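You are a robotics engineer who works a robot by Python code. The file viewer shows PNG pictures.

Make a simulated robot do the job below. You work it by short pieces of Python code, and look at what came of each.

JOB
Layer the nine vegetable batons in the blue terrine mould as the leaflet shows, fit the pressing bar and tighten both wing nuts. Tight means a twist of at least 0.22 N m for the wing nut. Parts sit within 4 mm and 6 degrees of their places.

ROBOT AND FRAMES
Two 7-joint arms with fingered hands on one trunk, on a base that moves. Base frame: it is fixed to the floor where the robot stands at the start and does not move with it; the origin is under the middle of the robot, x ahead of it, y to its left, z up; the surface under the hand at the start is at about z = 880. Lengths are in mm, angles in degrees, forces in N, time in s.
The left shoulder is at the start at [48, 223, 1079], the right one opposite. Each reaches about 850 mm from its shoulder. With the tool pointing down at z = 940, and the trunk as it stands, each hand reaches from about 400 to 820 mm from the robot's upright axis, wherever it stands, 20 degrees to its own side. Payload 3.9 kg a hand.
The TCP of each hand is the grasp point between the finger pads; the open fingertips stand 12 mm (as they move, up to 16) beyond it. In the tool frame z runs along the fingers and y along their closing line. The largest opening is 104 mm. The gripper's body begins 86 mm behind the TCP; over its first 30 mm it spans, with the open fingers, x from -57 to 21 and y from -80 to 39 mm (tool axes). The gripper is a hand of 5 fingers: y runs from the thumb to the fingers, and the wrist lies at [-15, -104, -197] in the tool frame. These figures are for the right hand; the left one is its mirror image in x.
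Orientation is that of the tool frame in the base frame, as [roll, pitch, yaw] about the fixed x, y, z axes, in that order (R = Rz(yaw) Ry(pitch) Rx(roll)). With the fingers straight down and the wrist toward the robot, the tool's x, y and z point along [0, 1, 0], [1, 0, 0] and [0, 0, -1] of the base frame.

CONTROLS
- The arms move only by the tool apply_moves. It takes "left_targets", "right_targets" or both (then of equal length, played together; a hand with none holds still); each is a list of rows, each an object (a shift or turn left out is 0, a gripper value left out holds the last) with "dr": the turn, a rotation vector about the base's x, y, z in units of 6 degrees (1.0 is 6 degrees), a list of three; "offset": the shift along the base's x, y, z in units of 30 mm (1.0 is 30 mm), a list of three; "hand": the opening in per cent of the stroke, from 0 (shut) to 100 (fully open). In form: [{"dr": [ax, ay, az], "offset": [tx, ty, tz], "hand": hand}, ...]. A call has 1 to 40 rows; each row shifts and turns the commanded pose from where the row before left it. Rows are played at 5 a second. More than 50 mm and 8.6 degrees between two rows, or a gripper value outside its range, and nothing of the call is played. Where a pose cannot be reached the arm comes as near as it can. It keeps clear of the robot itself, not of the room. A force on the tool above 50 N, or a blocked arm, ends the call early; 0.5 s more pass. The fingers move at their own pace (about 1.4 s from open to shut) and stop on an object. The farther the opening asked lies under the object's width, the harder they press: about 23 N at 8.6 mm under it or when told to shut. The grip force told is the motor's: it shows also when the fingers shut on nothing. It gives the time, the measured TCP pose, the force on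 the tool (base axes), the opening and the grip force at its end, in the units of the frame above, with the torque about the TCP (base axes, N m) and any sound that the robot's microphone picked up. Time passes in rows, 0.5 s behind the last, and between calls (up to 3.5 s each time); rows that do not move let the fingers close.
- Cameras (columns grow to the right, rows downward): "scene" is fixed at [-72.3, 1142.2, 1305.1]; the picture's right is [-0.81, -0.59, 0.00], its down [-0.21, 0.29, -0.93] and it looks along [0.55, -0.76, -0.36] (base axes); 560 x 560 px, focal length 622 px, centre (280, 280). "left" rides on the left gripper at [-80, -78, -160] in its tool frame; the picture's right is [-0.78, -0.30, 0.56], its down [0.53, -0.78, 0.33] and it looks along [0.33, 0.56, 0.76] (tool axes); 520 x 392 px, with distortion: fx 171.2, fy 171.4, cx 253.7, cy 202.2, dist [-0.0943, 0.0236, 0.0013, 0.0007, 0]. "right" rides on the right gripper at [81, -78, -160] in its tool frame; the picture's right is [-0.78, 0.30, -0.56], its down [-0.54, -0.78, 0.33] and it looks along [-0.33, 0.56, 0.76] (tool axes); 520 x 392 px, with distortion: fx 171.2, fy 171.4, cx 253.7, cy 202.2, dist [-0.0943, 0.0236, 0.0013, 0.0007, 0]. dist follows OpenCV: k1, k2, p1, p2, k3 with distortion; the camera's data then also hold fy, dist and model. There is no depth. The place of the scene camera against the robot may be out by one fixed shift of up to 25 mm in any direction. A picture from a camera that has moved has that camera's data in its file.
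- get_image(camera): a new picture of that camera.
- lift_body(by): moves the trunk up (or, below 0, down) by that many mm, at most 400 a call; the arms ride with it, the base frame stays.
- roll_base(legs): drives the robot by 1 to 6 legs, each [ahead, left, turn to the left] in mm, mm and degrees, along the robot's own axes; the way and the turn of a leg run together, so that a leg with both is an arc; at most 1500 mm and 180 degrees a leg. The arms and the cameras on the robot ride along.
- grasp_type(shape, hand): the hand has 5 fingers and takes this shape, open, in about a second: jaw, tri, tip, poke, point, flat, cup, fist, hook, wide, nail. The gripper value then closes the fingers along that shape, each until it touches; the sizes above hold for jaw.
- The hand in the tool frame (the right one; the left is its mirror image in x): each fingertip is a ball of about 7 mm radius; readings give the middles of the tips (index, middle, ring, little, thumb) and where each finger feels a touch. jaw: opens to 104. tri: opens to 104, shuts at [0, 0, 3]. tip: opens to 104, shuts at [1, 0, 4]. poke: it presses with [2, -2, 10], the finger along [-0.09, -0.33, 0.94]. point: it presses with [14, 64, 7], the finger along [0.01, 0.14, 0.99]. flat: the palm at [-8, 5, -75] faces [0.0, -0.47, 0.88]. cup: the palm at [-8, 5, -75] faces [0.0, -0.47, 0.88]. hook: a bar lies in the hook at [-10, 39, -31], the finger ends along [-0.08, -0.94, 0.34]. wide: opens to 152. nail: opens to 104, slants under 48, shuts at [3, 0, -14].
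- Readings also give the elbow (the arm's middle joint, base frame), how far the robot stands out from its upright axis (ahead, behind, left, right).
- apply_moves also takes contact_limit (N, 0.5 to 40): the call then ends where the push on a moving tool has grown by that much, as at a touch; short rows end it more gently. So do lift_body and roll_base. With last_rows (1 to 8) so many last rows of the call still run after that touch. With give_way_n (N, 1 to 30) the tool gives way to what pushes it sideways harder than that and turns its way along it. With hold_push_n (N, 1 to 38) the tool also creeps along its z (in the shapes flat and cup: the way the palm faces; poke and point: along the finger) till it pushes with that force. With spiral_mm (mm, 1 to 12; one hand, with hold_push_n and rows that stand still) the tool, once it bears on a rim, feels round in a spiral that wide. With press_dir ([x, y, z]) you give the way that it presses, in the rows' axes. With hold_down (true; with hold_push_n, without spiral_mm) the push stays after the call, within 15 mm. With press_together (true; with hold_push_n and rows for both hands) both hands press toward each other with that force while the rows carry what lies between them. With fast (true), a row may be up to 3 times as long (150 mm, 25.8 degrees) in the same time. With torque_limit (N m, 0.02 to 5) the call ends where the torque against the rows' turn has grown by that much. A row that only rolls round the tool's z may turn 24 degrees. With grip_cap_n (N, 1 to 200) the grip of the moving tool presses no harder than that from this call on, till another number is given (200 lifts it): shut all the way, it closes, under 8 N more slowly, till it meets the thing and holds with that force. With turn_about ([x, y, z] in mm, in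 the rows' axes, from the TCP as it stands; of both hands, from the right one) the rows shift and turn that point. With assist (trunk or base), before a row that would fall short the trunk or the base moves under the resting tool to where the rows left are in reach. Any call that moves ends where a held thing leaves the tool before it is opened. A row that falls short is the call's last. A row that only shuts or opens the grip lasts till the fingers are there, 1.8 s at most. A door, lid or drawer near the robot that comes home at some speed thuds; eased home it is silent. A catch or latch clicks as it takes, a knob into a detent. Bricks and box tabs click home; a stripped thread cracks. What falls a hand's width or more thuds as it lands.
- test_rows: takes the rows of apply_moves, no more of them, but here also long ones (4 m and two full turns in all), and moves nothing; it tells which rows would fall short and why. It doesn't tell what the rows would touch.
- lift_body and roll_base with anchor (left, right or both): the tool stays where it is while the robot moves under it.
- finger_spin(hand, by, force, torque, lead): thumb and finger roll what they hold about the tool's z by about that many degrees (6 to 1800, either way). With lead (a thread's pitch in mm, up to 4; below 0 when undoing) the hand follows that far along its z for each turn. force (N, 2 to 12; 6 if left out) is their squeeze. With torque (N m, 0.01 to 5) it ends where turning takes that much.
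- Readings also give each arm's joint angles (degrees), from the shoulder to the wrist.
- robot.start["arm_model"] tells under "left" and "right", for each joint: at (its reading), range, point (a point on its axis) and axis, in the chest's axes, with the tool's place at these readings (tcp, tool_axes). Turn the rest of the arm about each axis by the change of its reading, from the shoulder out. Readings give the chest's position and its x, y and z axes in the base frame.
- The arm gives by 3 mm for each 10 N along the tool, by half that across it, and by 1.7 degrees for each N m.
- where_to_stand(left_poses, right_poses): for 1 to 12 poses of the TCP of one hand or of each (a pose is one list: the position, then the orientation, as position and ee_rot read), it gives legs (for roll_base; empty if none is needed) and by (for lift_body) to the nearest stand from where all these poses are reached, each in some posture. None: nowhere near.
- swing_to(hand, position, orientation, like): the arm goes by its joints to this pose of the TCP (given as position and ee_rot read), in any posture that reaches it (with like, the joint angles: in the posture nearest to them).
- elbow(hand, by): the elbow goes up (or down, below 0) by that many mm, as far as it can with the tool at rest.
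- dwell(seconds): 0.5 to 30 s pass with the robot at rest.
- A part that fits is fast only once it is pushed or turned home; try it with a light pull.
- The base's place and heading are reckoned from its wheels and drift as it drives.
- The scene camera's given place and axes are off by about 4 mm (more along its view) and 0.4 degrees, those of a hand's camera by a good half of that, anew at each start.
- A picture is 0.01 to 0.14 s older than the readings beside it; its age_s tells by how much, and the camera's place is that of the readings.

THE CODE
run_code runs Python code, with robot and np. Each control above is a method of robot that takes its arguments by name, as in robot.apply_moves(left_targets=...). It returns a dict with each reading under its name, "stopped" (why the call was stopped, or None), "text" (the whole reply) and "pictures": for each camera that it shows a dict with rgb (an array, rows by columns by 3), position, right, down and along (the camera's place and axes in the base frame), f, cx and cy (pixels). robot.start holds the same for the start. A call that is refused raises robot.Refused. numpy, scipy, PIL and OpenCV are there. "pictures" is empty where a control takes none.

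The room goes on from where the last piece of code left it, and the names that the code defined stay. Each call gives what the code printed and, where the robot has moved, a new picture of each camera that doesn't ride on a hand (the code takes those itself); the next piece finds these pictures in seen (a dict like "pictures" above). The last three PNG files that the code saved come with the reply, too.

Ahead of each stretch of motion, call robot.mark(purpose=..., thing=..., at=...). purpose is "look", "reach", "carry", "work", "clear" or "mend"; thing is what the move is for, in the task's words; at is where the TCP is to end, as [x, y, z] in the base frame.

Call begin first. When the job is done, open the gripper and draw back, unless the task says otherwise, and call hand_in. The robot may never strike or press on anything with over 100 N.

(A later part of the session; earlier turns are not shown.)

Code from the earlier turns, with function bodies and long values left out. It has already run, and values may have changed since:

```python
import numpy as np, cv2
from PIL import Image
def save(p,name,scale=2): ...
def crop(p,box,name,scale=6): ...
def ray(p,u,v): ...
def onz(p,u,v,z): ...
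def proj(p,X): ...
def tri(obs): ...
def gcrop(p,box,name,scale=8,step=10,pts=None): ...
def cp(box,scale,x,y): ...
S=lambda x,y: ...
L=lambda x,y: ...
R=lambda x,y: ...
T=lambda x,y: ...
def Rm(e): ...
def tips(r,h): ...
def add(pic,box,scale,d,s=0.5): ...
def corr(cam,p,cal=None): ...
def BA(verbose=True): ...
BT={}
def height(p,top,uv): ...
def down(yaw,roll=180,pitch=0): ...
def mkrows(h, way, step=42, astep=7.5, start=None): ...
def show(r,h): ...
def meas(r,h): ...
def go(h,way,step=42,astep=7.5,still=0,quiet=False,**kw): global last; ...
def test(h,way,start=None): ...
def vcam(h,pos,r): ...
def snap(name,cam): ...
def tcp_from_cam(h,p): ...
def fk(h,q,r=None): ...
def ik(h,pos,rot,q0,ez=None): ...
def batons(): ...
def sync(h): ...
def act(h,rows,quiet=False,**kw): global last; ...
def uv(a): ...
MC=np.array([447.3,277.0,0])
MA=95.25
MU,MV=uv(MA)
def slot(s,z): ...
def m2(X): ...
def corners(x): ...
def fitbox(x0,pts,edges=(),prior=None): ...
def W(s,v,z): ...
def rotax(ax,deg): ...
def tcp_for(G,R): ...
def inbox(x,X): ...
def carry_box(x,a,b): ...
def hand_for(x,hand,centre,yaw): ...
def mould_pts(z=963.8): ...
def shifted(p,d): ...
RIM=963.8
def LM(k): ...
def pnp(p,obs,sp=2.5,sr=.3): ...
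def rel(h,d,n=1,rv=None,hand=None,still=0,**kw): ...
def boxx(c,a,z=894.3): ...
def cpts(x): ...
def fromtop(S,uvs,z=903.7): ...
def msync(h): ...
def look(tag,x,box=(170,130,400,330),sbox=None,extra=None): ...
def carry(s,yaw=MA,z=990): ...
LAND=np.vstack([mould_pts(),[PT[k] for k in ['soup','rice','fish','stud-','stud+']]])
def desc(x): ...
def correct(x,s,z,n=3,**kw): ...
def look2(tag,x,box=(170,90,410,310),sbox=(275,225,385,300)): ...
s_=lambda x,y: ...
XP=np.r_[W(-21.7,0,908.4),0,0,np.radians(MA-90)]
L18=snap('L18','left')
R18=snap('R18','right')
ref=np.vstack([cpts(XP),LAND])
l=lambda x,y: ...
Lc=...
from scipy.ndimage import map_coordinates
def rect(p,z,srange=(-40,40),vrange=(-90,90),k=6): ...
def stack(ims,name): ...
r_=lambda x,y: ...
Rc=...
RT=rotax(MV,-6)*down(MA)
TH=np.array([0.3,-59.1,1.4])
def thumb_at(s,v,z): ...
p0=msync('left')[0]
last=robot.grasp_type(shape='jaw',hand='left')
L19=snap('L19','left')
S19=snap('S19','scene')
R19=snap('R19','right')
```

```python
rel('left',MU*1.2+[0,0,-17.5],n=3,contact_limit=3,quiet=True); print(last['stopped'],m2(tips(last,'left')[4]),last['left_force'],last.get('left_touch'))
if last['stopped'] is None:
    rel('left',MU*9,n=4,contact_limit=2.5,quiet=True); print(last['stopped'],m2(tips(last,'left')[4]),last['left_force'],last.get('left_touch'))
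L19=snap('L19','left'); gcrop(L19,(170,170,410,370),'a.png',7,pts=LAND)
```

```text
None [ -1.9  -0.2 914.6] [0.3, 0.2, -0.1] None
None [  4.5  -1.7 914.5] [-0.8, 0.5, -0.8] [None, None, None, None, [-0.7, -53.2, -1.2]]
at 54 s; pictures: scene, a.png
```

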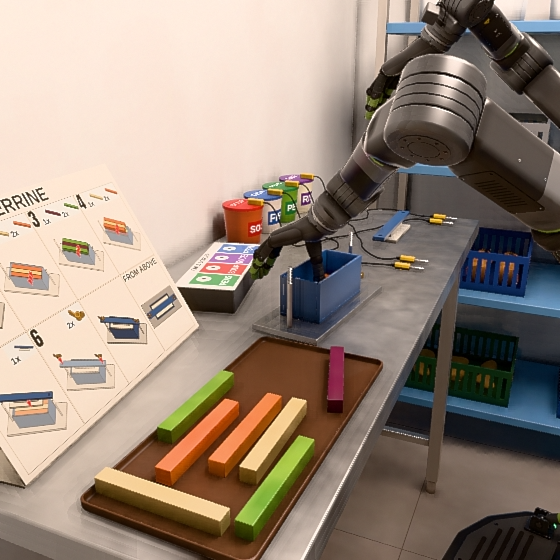

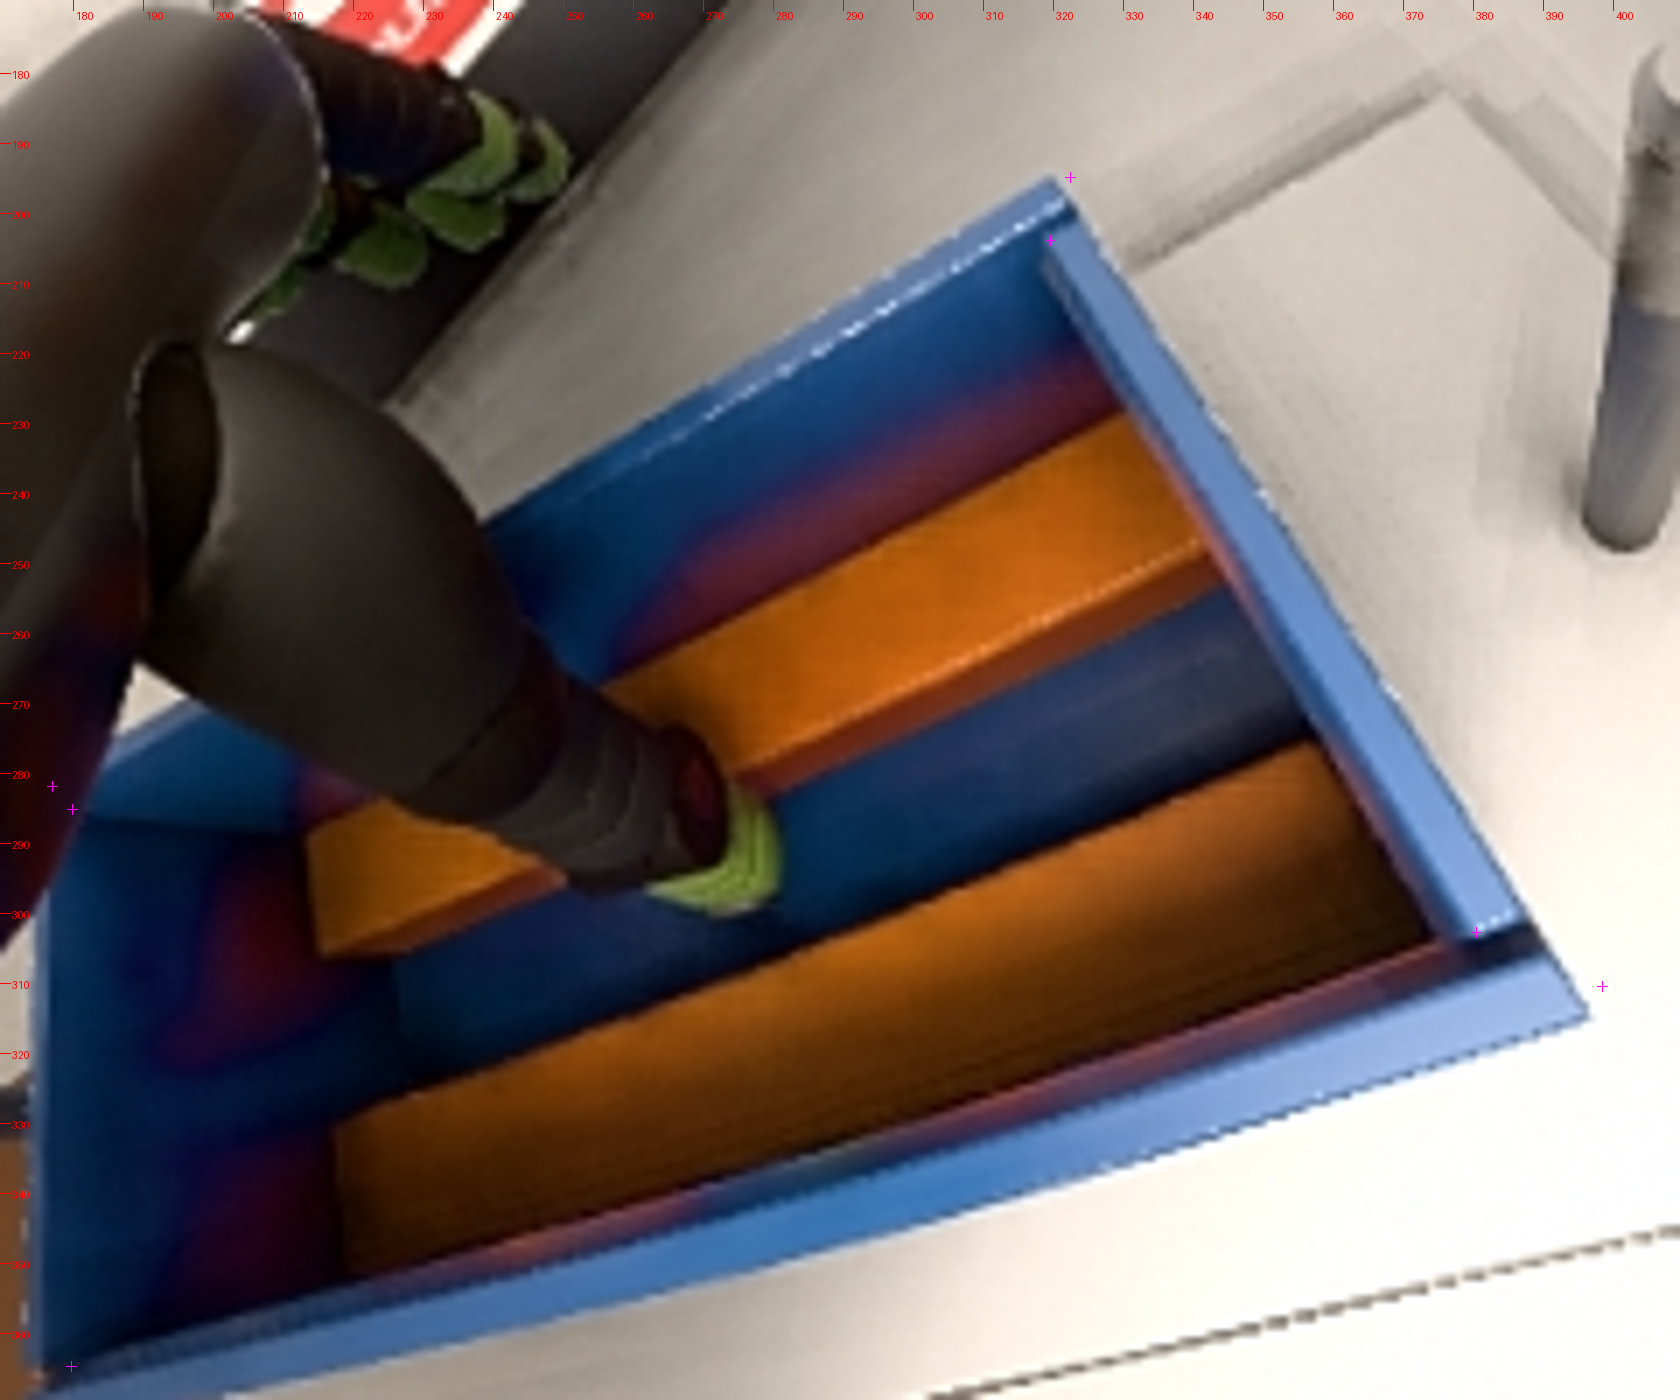

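```python
rel('left',-MU*14.5+MV*1.5+[0,0,-1],n=4,contact_limit=2.5,quiet=True); print(last['stopped'],m2(tips(last,'left')[4]),last['left_force'],last.get('left_touch'))
robot.mark(purpose='clear',thing='orange batons',at=thumb_at(0,10,1010).tolist())
p0=msync('left')[0]
go('left',[(thumb_at(-1,0,935),None,None,20),(thumb_at(-3,10,1010),None,None,35)],quiet=True)
L20=snap('L20','left'); gcrop(L20,(230,130,460,350),'a.png',7,pts=LAND)
```

```text
stopped in row 4 (left hand): the force on the tool changed by as much as was asked; the commanded pose now lies on the row's line, as far along as the tool got [ -2.   -1.1 912.6] [3.4, 0.3, 0.9] [None, None, None, None, [-4.2, -65.6, -0.4]]
at 57 s; pictures: scene, a.png
```

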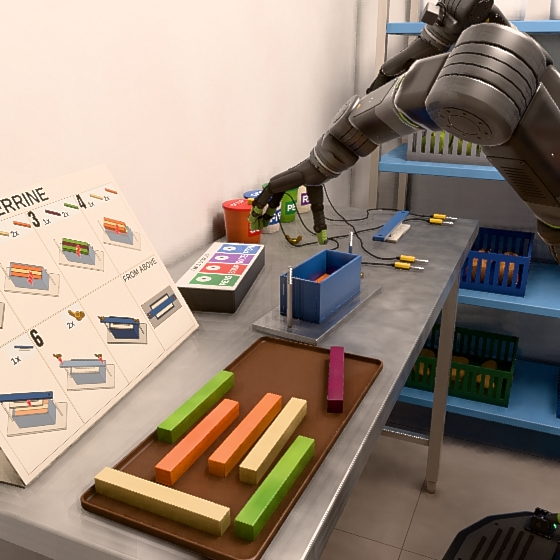

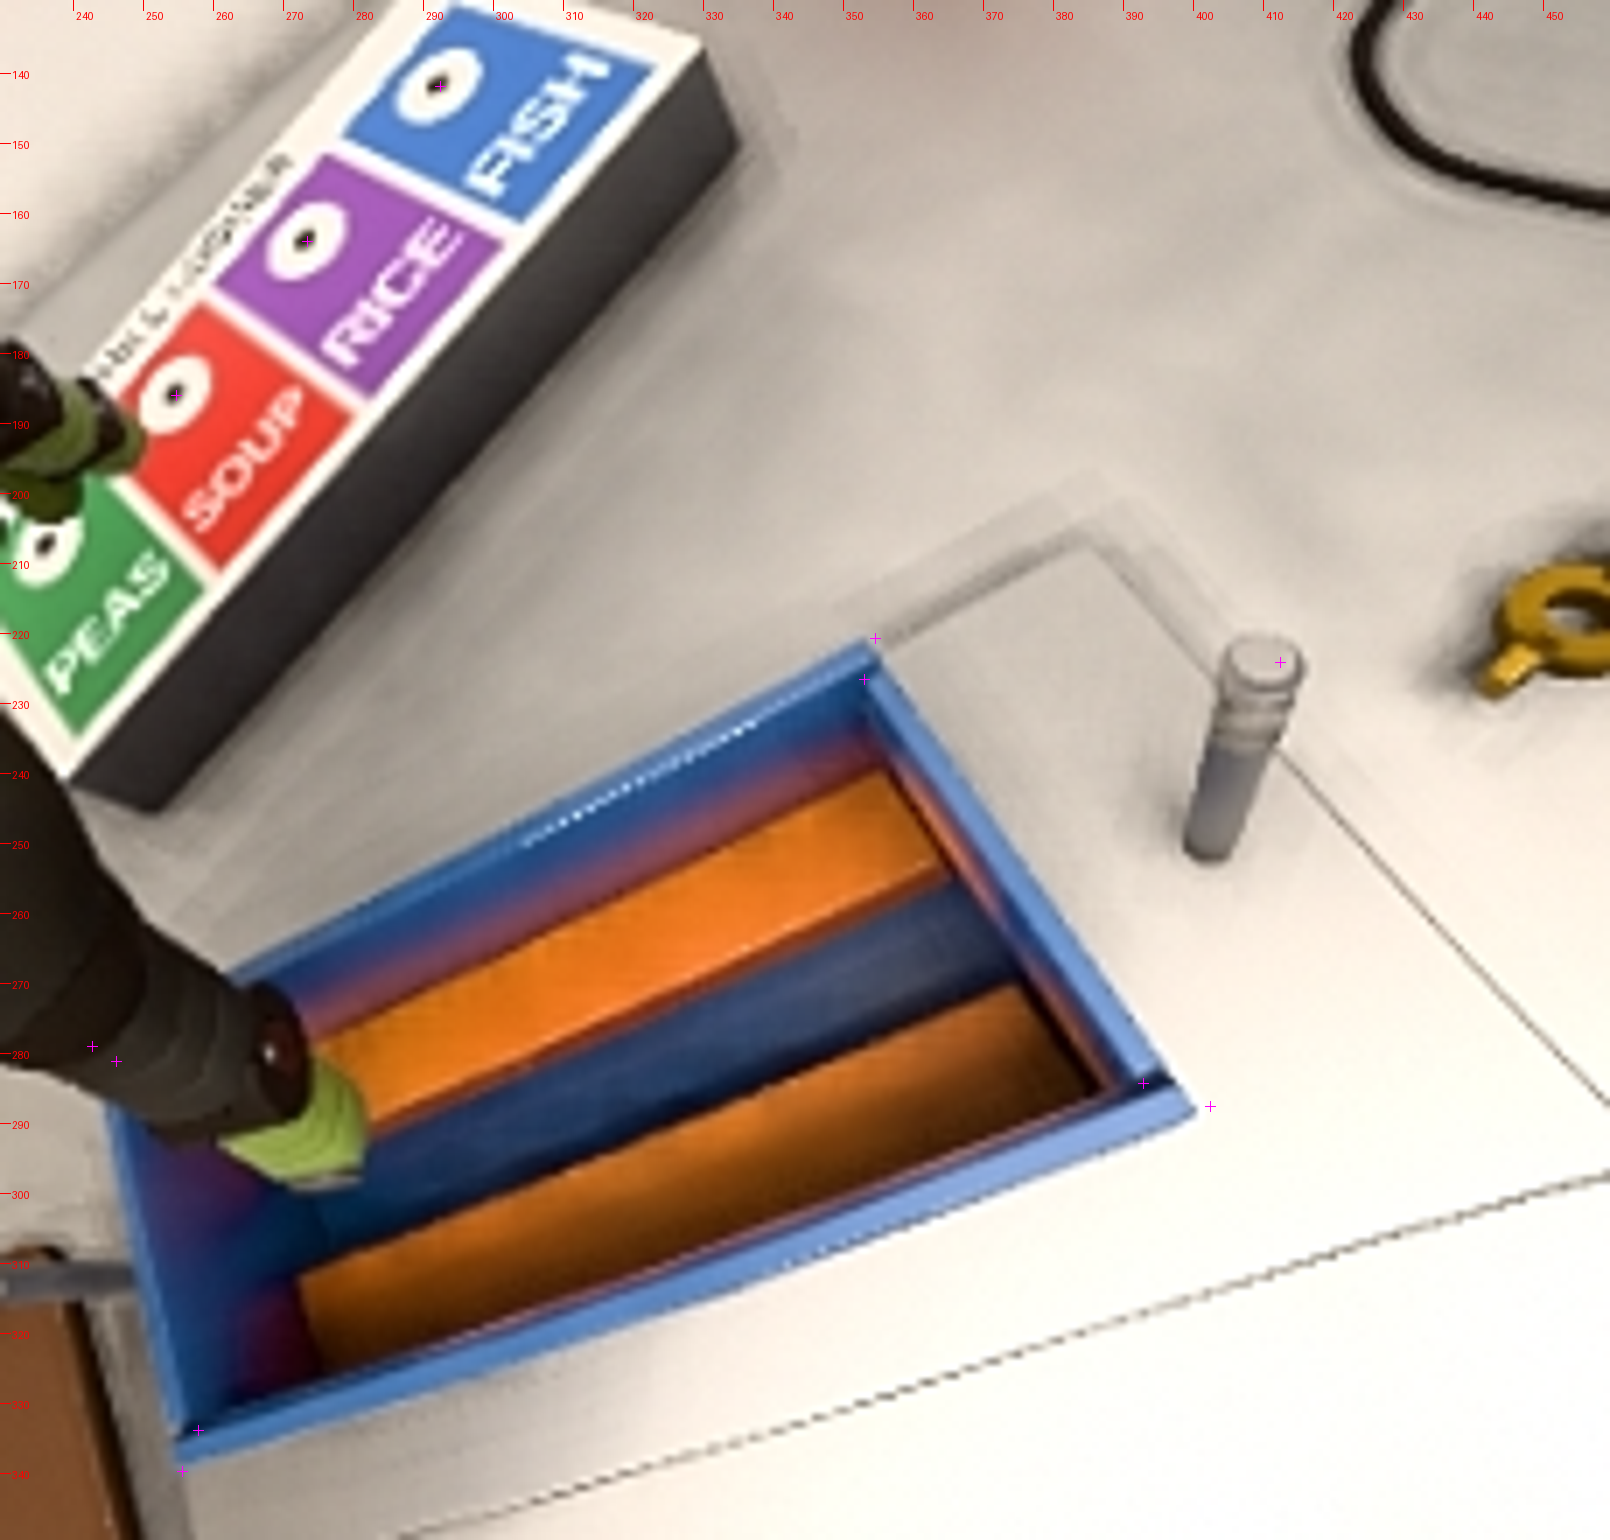

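```python
l=lambda x,y:cp((230,130),7,x,y)
Lc=pnp(L20,[((37,-83,RIM),l(866,637)),((-37,-83,RIM),l(1199,1111)),((-37,83,RIM),l(174,1468)),('stud-',l(1262,660)),('fish',l(437,85)),('rice',l(305,240)),('soup',l(175,393)),('peas',l(45,544))])
print('far',[m2(onz(Lc,*l(*q),917.5))[:2] for q in [(884,765),(945,858),(312,1043),(368,1120)]])
print('near',[m2(onz(Lc,*l(*q),917.5))[:2] for q in [(1016,982),(1090,1090),(297,1277),(320,1372)]])
stack([rect(Lc,917.5,k=8),rect(Lc,RIM,k=8)],'a.png')
c,a=BT['y2']; print(c,a)
q0=np.array(last['left_joint angles'])
for pos,y in [([380,560,1030],130),([304,807,960],191),([304,807,900],191)]:
    for ez in (None,1000,1100,1200):
        q,e,pts=ik('left',np.array(pos),down(y),q0,ez); print(pos,y,ez,np.round(q),round(e,1),pts[3],pts[5])
    q0=ik('left',np.array(pos),down(y),q0)[0]
```

```text
pnp [-0.8 -1.9 -1. ] [ 0.1 -0.   0.1] res [-0.1  0.1 -0.2 -0.6 -0.1 -0.1  0.7  0.3  0.   0.  -0.1 -0.  -0.2  0.2
 -0.   0.3]
far [array([ 30.9, -75.7]), array([ 11.6, -75.5]), array([31.3, 56.5]), array([12. , 49.2])]
near [array([-11., -74.]), array([-29.3, -74.4]), array([-10.9,  76. ]), array([-28.5,  76.8])]
[304.3 807.5 903.7] 10.945995142706945
[380, 560, 1030] 130 None [ 27. 132. -28. 109.  98. -50.  51.] 0.0 [  -5.8  474.  1284.2] [ 290.3  504.3 1227.2]
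[380, 560, 1030] 130 1000 [ 170.   98. -127.  109.   64. -101.   42.] 0.2 [  50.8  548.9 1046.3] [ 290.   504.3 1227.1]
[380, 560, 1030] 130 1100 [ 85.  99. -51. 109.  72. -90.  47.] 0.0 [  18.7  548.7 1100.3] [ 290.3  504.3 1227.2]
[380, 560, 1030] 130 1200 [ 42. 115. -26. 109.  85. -69.  51.] 0.0 [ -11.   522.2 1200. ] [ 290.3  504.3 1227.2]
[304, 807, 960] 191 None [  1. 120. -30.  66.  96. -61.  79.] 0.0 [  84.8  511.8 1231.3] [ 309.2  701.5 1157.2]
[304, 807, 960] 191 1000 [ 170.   94. -141.   66.   42.  -95.   66.] 0.5 [  61.4  550.2 1067.9] [ 308.6  701.1 1157. ]
[304, 807, 960] 191 1100 [ 52.  94. -34.  66.  53. -90.  71.] 0.0 [  53.   550.  1100.1] [ 309.2  701.5 1157.2]
[304, 807, 960] 191 1200 [  9. 113. -25.  66.  84. -69.  79.] 0.0 [  64.6  527.8 1200. ] [ 309.2  701.5 1157.2]
[304, 807, 900] 191 None [ -4. 116. -30.  68.  92. -56.  85.] 0.0 [  91.2  522.2 1207.5] [ 309.2  701.5 1097.2]
[304, 807, 900] 191 1000 [ 170.   99. -146.   68.   41.  -90.   70.] 0.3 [  53.7  548.1 1039.8] [ 308.8  701.3 1097.1]
[304, 807, 900] 191 1100 [ 55.  95. -50.  68.  58. -80.  78.] 0.0 [  46.7  550.1 1100.2] [ 309.2  701.5 1097.2]
[304, 807, 900] 191 1200 [ -1. 114. -29.  68.  89. -58.  85.] 0.0 [  84.4  526.1 1200. ] [ 309.2  701.5 1097.2]
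at 57 s; pictures: a.png
```

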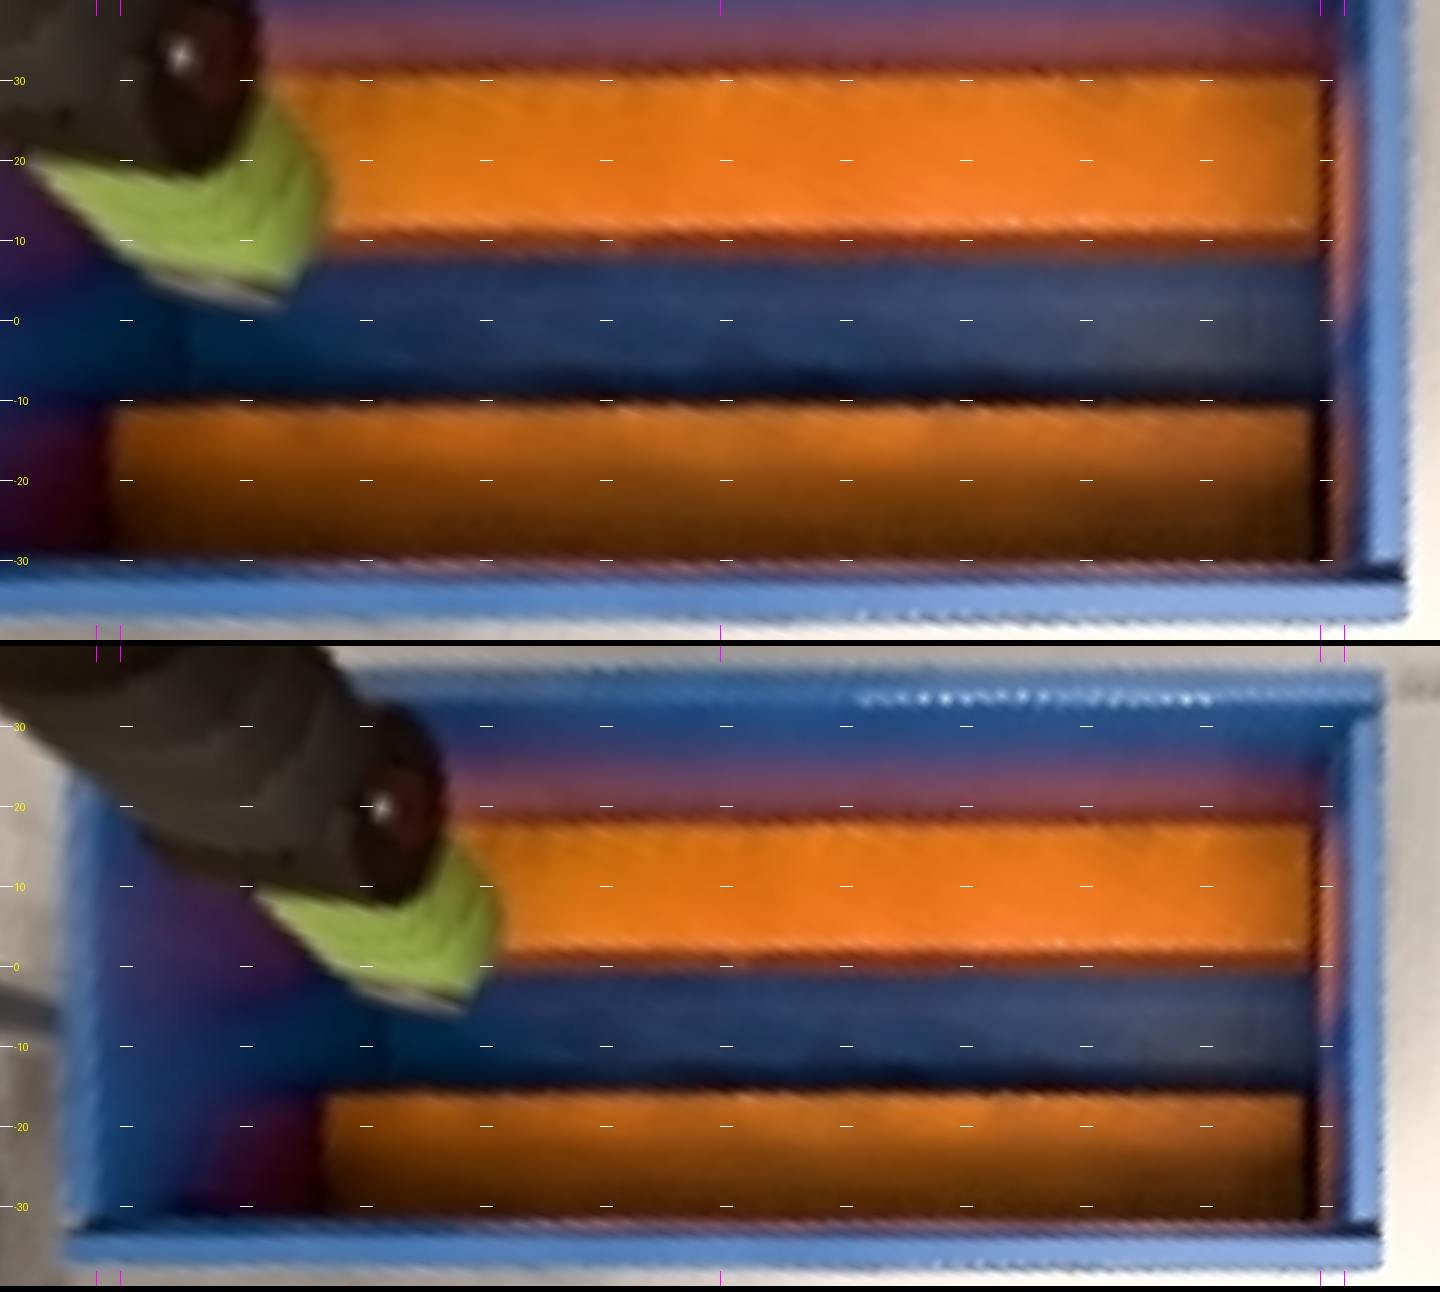

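```python
DIM=np.array([20,150,19.0])
S20=snap('S20','scene')
c,a=BT['y2']; ub,vb=uv(a+180)
for q in [(300,985),(600,1085),(100,915)]:
    X=onz(S20,*T(*q),893); print(X,(X-c)@ub,(X-c)@vb)
print([( (p-c)@ub,(p-c)@vb) for p in cpts(boxx(*BT['o3']))[[3,7]]])
gcrop(S20,(70,440,280,560),'a.png',7,pts=cpts(boxx(c,a)))
```

```text
[306.9 845.3 893. ] 36.589609024431944 -9.706432890036874
[242.7 830.5 893. ] 34.3055597398638 56.175114025623074
[353.6 855.2 893. ] 37.47725098763808 -57.390634368286634
[(np.float64(-31.734128423423126), np.float64(-8.75444893846197)), (np.float64(-31.749388577915727), np.float64(-28.754443116653245))]
at 57 s; pictures: a.png
```

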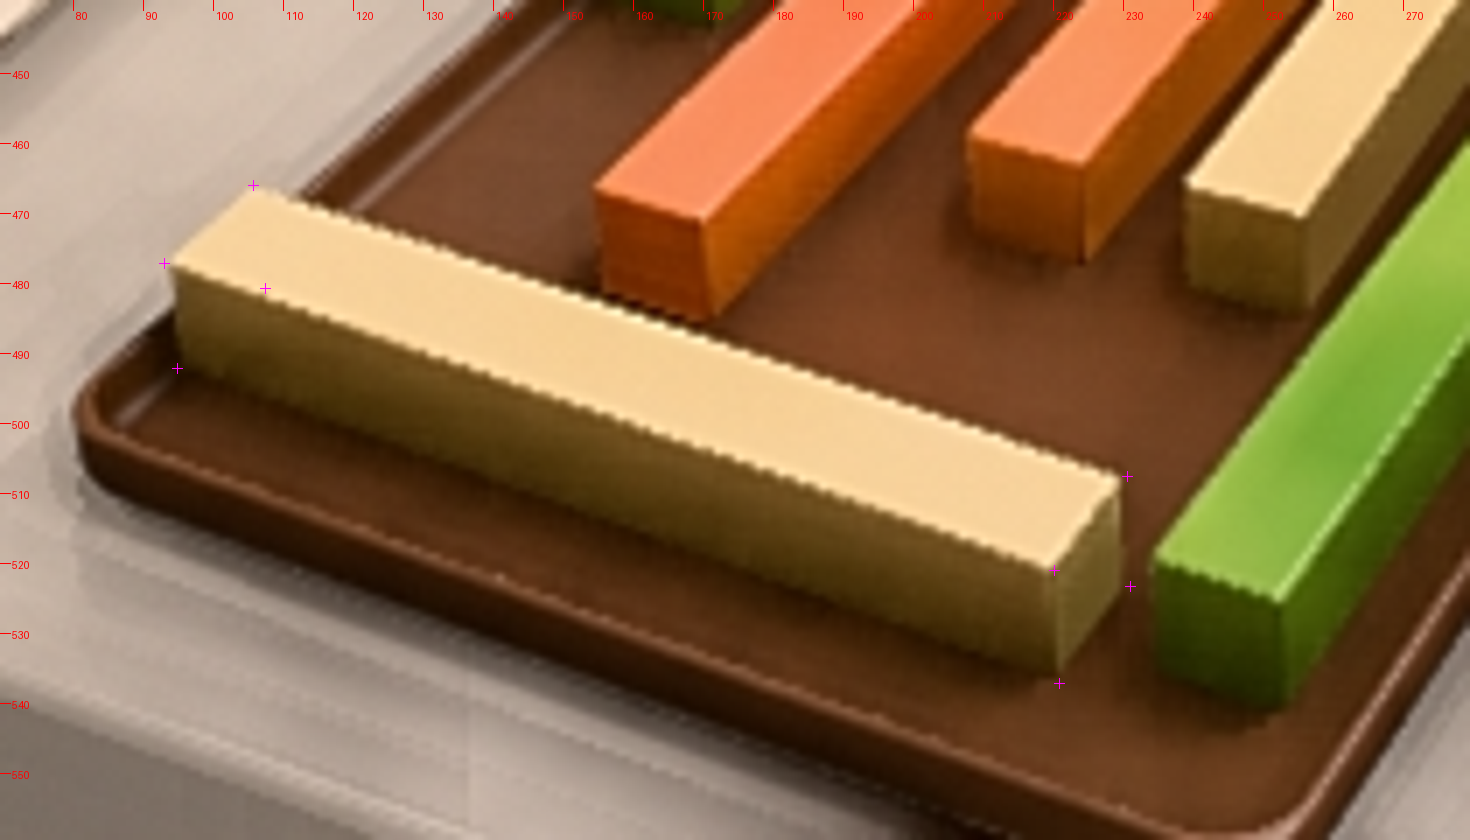

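```python
DIM=np.array([20,150,18.4])
robot.mark(purpose='reach',thing='yellow baton',at=[float(c[0]),float(c[1]),900.0])
last=robot.grasp_type(shape='tri',hand='left'); msync('left')
go('left',[([420,480,1035],down(122),60),([325,740,990],down(178),30),([c[0],c[1],926],down(a+180),30,25)],still=2)
L21,S21=look('21',boxx(c,a,894.5))
```

```text
t 61.8 stopped None
  left_position [302.2, 805.2, 923.0]
  left_ee_rot [179.7, 0.2, -168.9]
  left_force [-0.4, -0.3, 0.2]
  left_mean force [0.14, 0.25, -0.36]
  left_moment [0.01, 0.01, -0.04]
  left_finger_gap 30.5
  left_gripper_force 0.0
  left_shape tri
  left_fingertips [[-9.5, 21.8, 4.3], [9.7, 22.9, 4.1], [25.4, -6.8, -55.1], [37.2, -8.5, -61.9], [0.0, -22.9, 2.6]]
  left_joint angles [23.0, 103.0, -27.5, 69.2, 68.6, -75.9, 81.5]
  left joints allow a turn about the tool's z of [100.0, -10.0]
  rows 19 cmd [304.3 807.5 926. ] err [-2.1 -2.3 -3. ]
cam tcp [302.1 804.4 922.7] elbow [48.7, 542.0, 1150.4]
sbox (np.int64(80), np.int64(419), np.int64(240), np.int64(559))
at 62 s; pictures: scene, a.png, b.png
```

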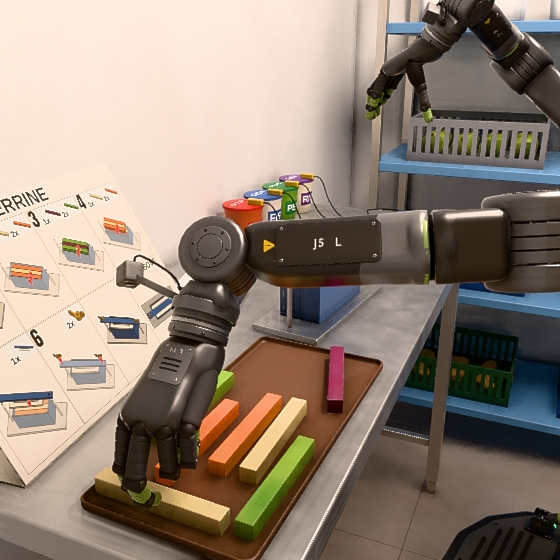

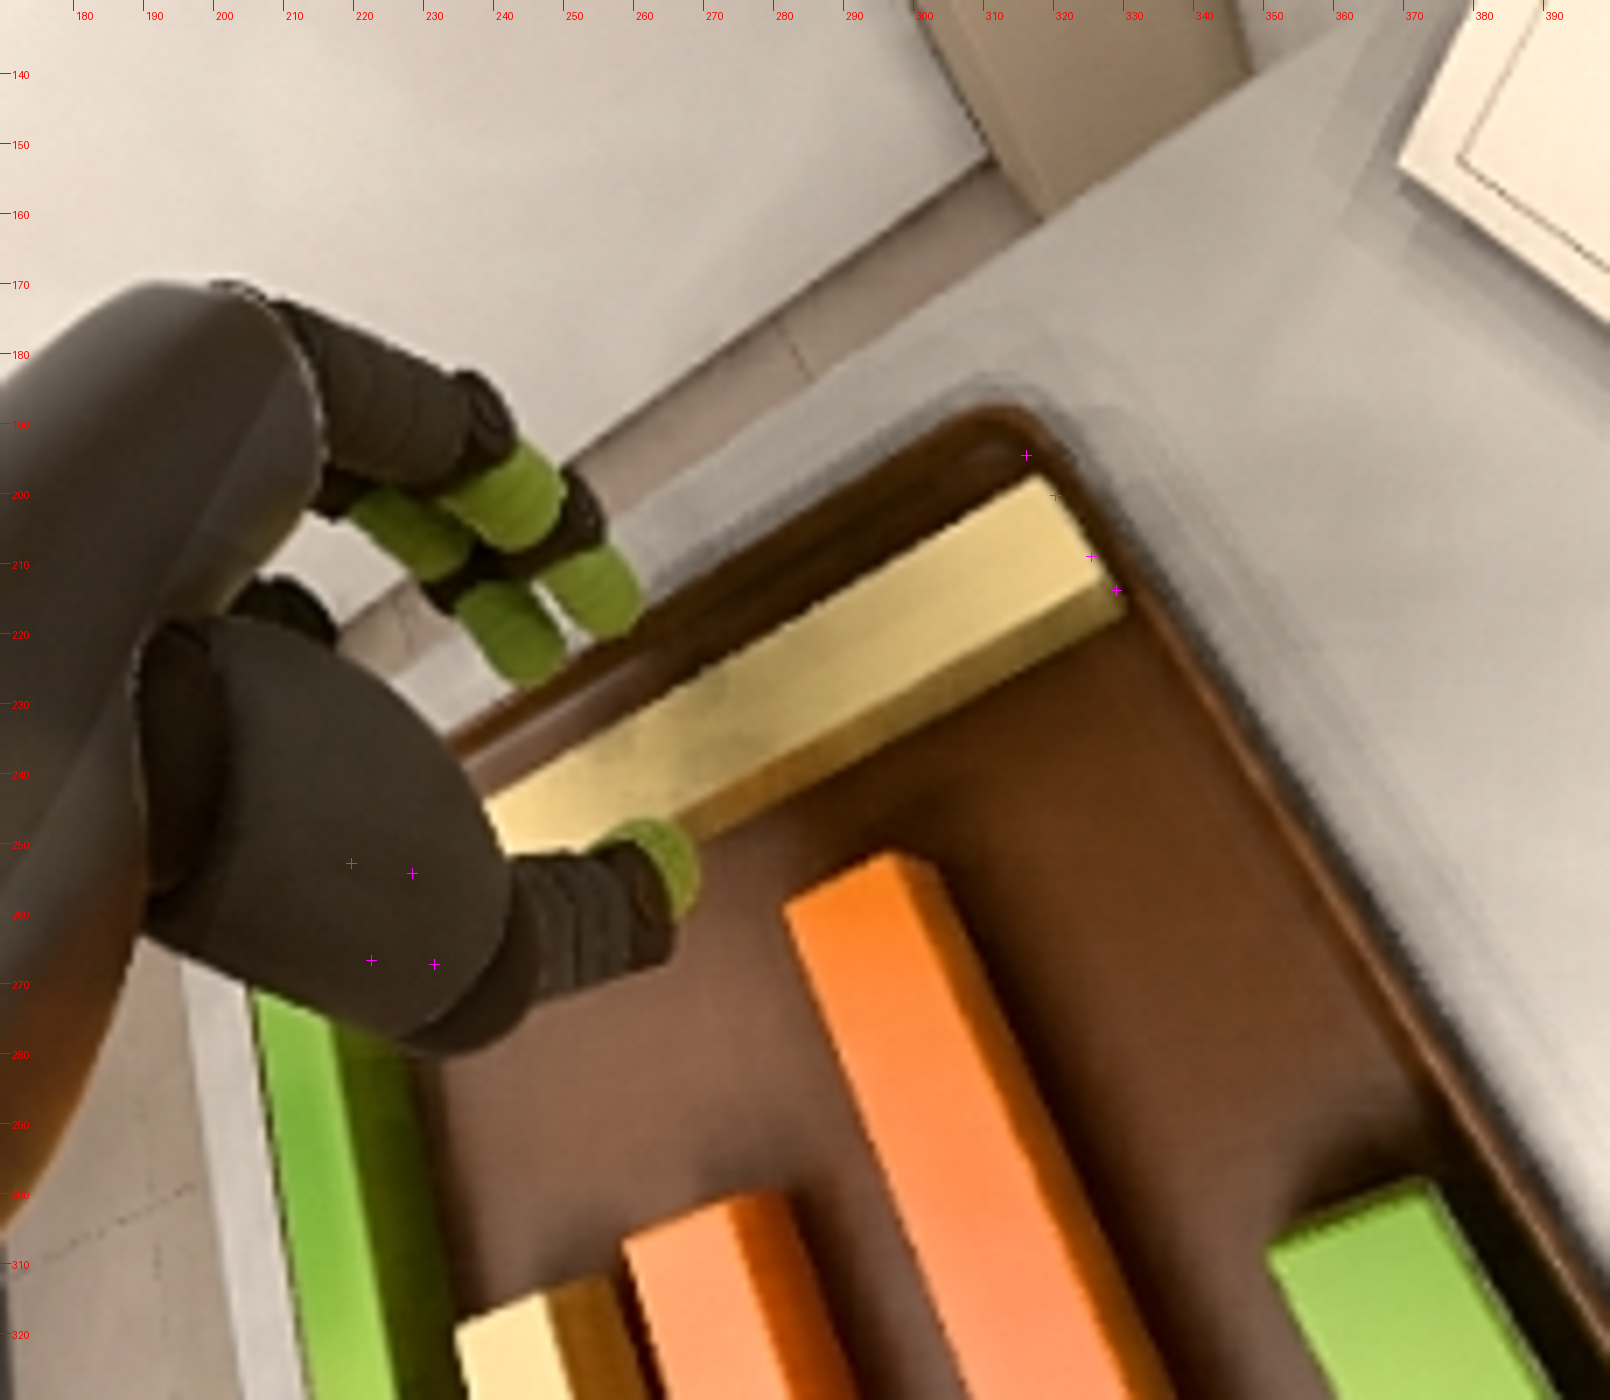

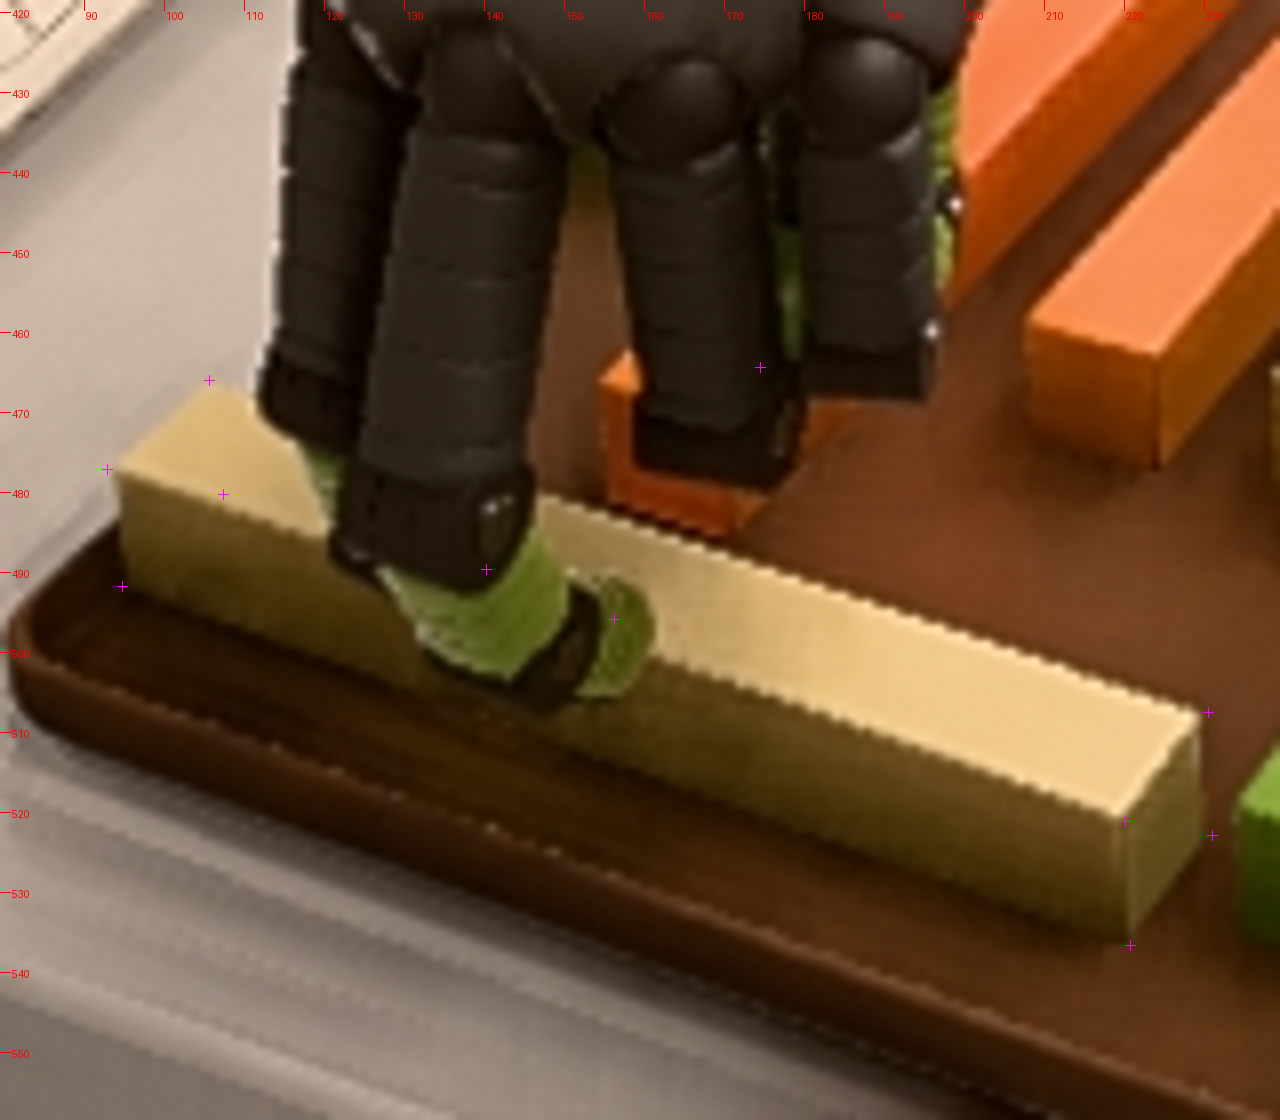

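```python
rel('left',-ub*2-vb*1+[0,0,-24.0],n=3,contact_limit=5,quiet=True); print(last['stopped'],last['left_position'],last.get('left_touch'))
assert last['stopped'] is None
act('left',[{'hand':0}],grip_cap_n=15)
HG=msync('left'); XG=boxx(c,a+180,894.5); print(inbox(XG,HG[0]))
L22,S22=look('22',XG)
```

```text
None [305.3, 803.5, 896.4] None
t 64.3 stopped None
  left_position [305.3, 803.7, 896.3]
  left_ee_rot [179.7, 0.2, -168.9]
  left_force [-0.2, -1.0, -0.6]
  left_mean force [0.17, -0.02, 0.44]
  left_moment [0.0, -0.04, -0.02]
  left_finger_gap 17.5
  left_gripper_force 15.1
  left_shape tri
  left_fingertips [[-9.2, 13.1, 4.1], [9.0, 14.0, 3.0], [25.2, -7.5, -57.0], [35.5, -7.7, -64.4], [-0.8, -16.5, 2.2]]
  left_touch [[-7.6, 9.2, 4.2], [8.5, 9.3, 2.3], None, None, [-0.5, -10.9, 1.8]]
  left_joint angles [22.8, 101.5, -29.8, 70.0, 67.7, -73.8, 84.1]
  left joints allow a turn about the tool's z of [100.0, -10.0]
[-3.9 -0.2  1.8]
cam tcp [305.8 802.8 895.2] elbow [49.9, 545.8, 1140.9]
sbox (np.int64(80), np.int64(419), np.int64(240), np.int64(559))
at 64 s; pictures: scene, a.png, b.png
```

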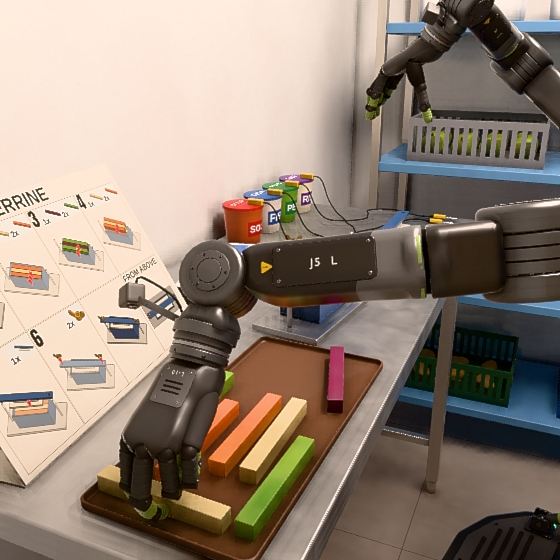

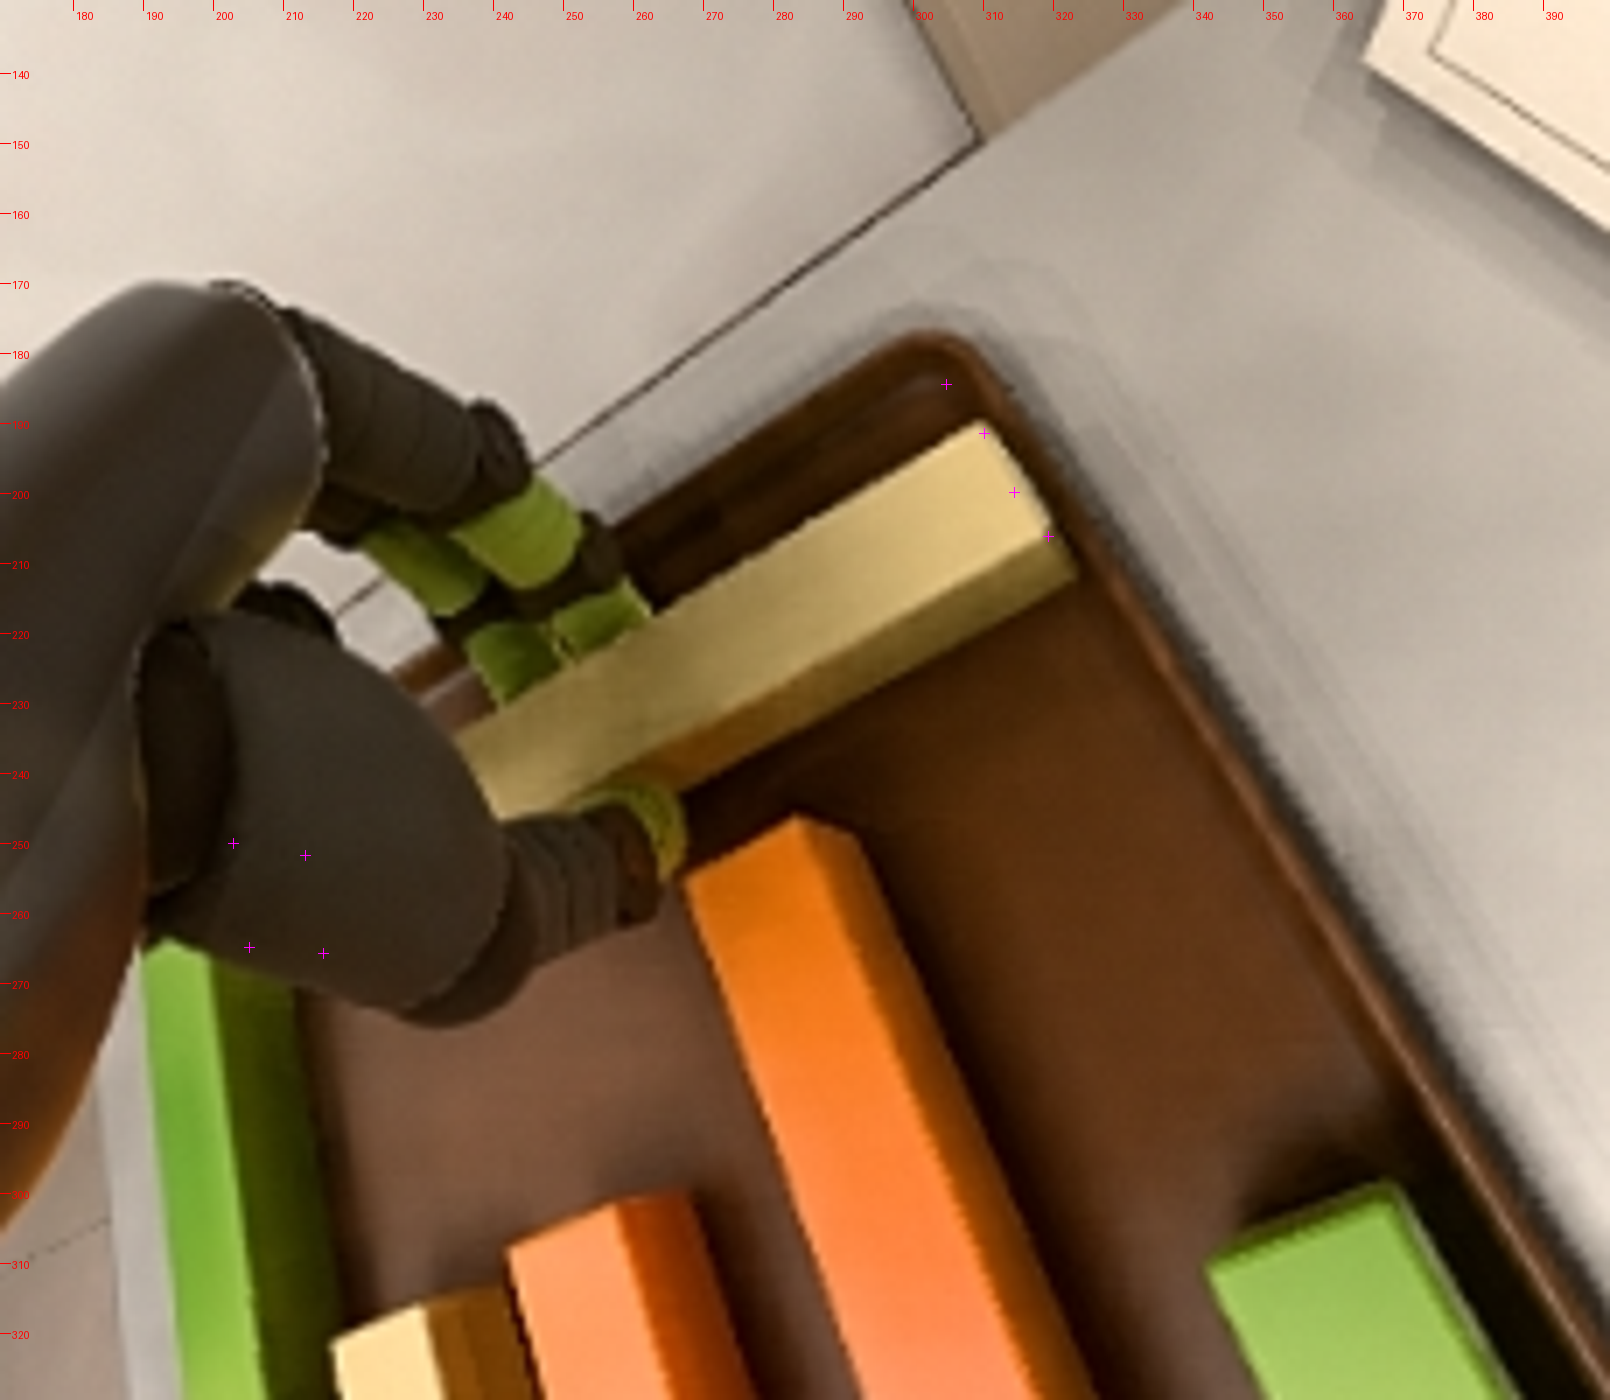

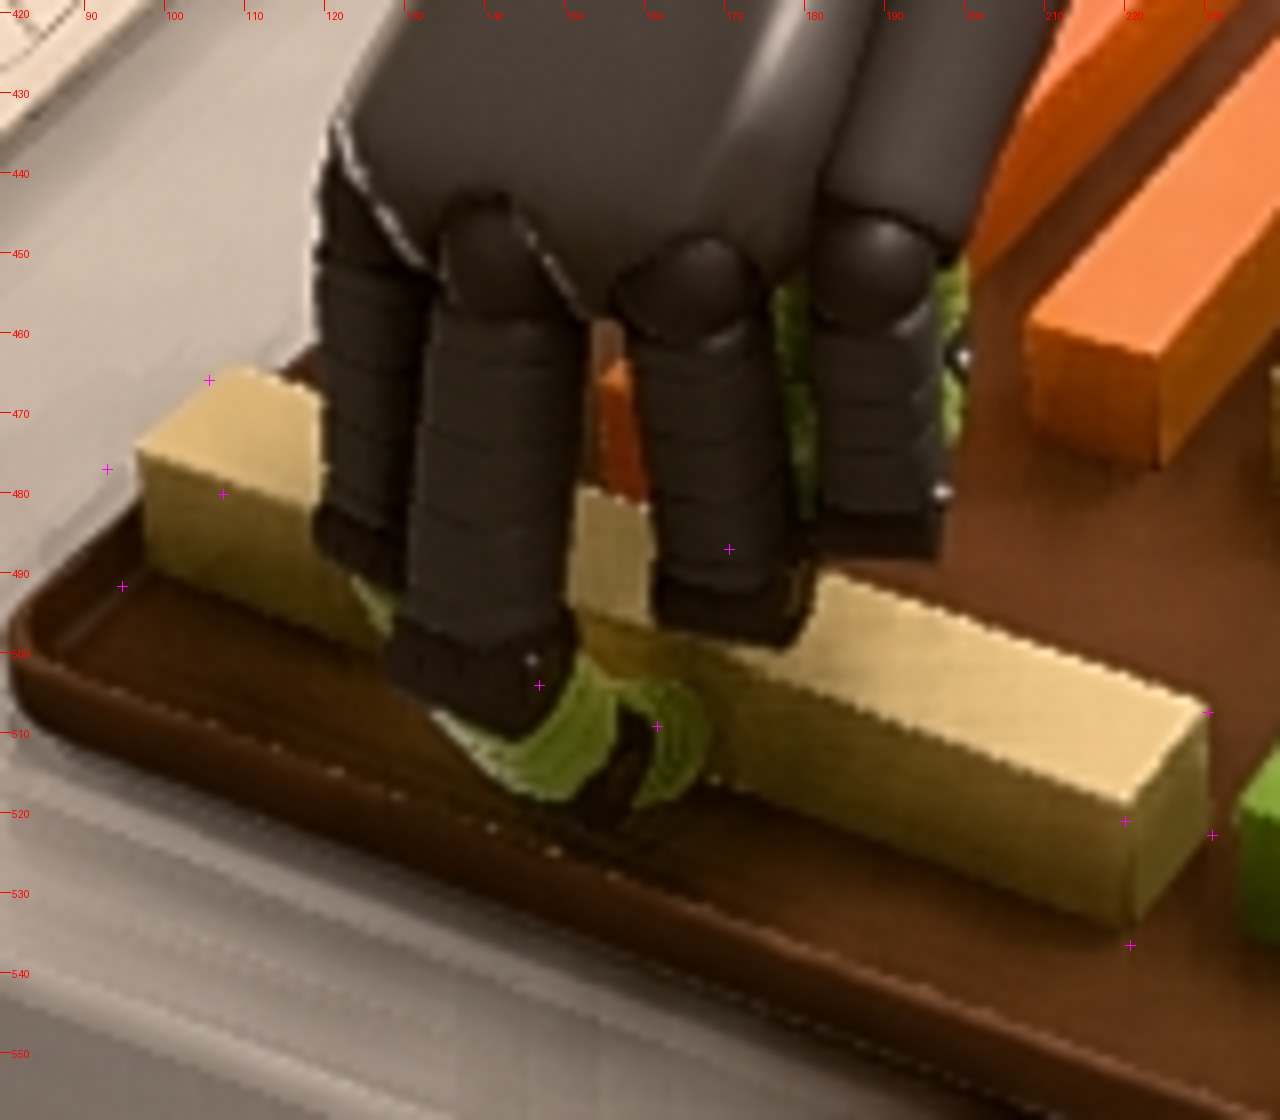

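```python
robot.mark(purpose='carry',thing='yellow baton',at=W(0,0,972).tolist())
p0=msync('left')[0]
go('left',[(p0+[0,0,45],None,None,23),([325,720,995],down(172),None,38),(W(-35,220,1032),down(115),None,40),(W(0,35,1034),down(MA+.5),None,38),(W(1,2,987),down(MA+.5),None,18)],still=2)
h2=meas(last,'left'); XP=np.r_[h2[0]+[0,0,-3]-MU*1,0,0,np.radians(MA-90)]; print(m2(h2[0]))
L23,S23=look2('23',XP,sbox=(275,215,385,300))
```

```text
t 69.3 stopped None
  left_position [448.3, 277.1, 989.9]
  left_ee_rot [-179.6, 0.0, 95.8]
  left_force [0.3, 0.0, -0.8]
  left_mean force [0.12, 0.08, -0.47]
  left_moment [0.0, 0.03, 0.0]
  left_finger_gap 15.8
  left_gripper_force 14.9
  left_shape tri
  left_fingertips [[-8.4, 12.9, 4.4], [9.0, 14.0, 3.0], [25.0, -4.0, -65.8], [37.4, -4.3, -70.1], [-0.8, -16.5, 2.2]]
  left_touch [[-8.4, 8.9, 4.1], [9.4, 9.1, 3.5], None, None, [0.0, -11.0, 1.7]]
  left_joint angles [-9.7, 129.1, 23.6, 126.6, 85.8, -51.3, 69.2]
  left joints allow a turn about the tool's z of [200.0, -120.0]
  rows 24 cmd [448.1 279.1 987. ] err [ 0.2 -2.   2.9]
[  1.    0.  989.9]
at 69 s; pictures: scene, a.png, b.png
```

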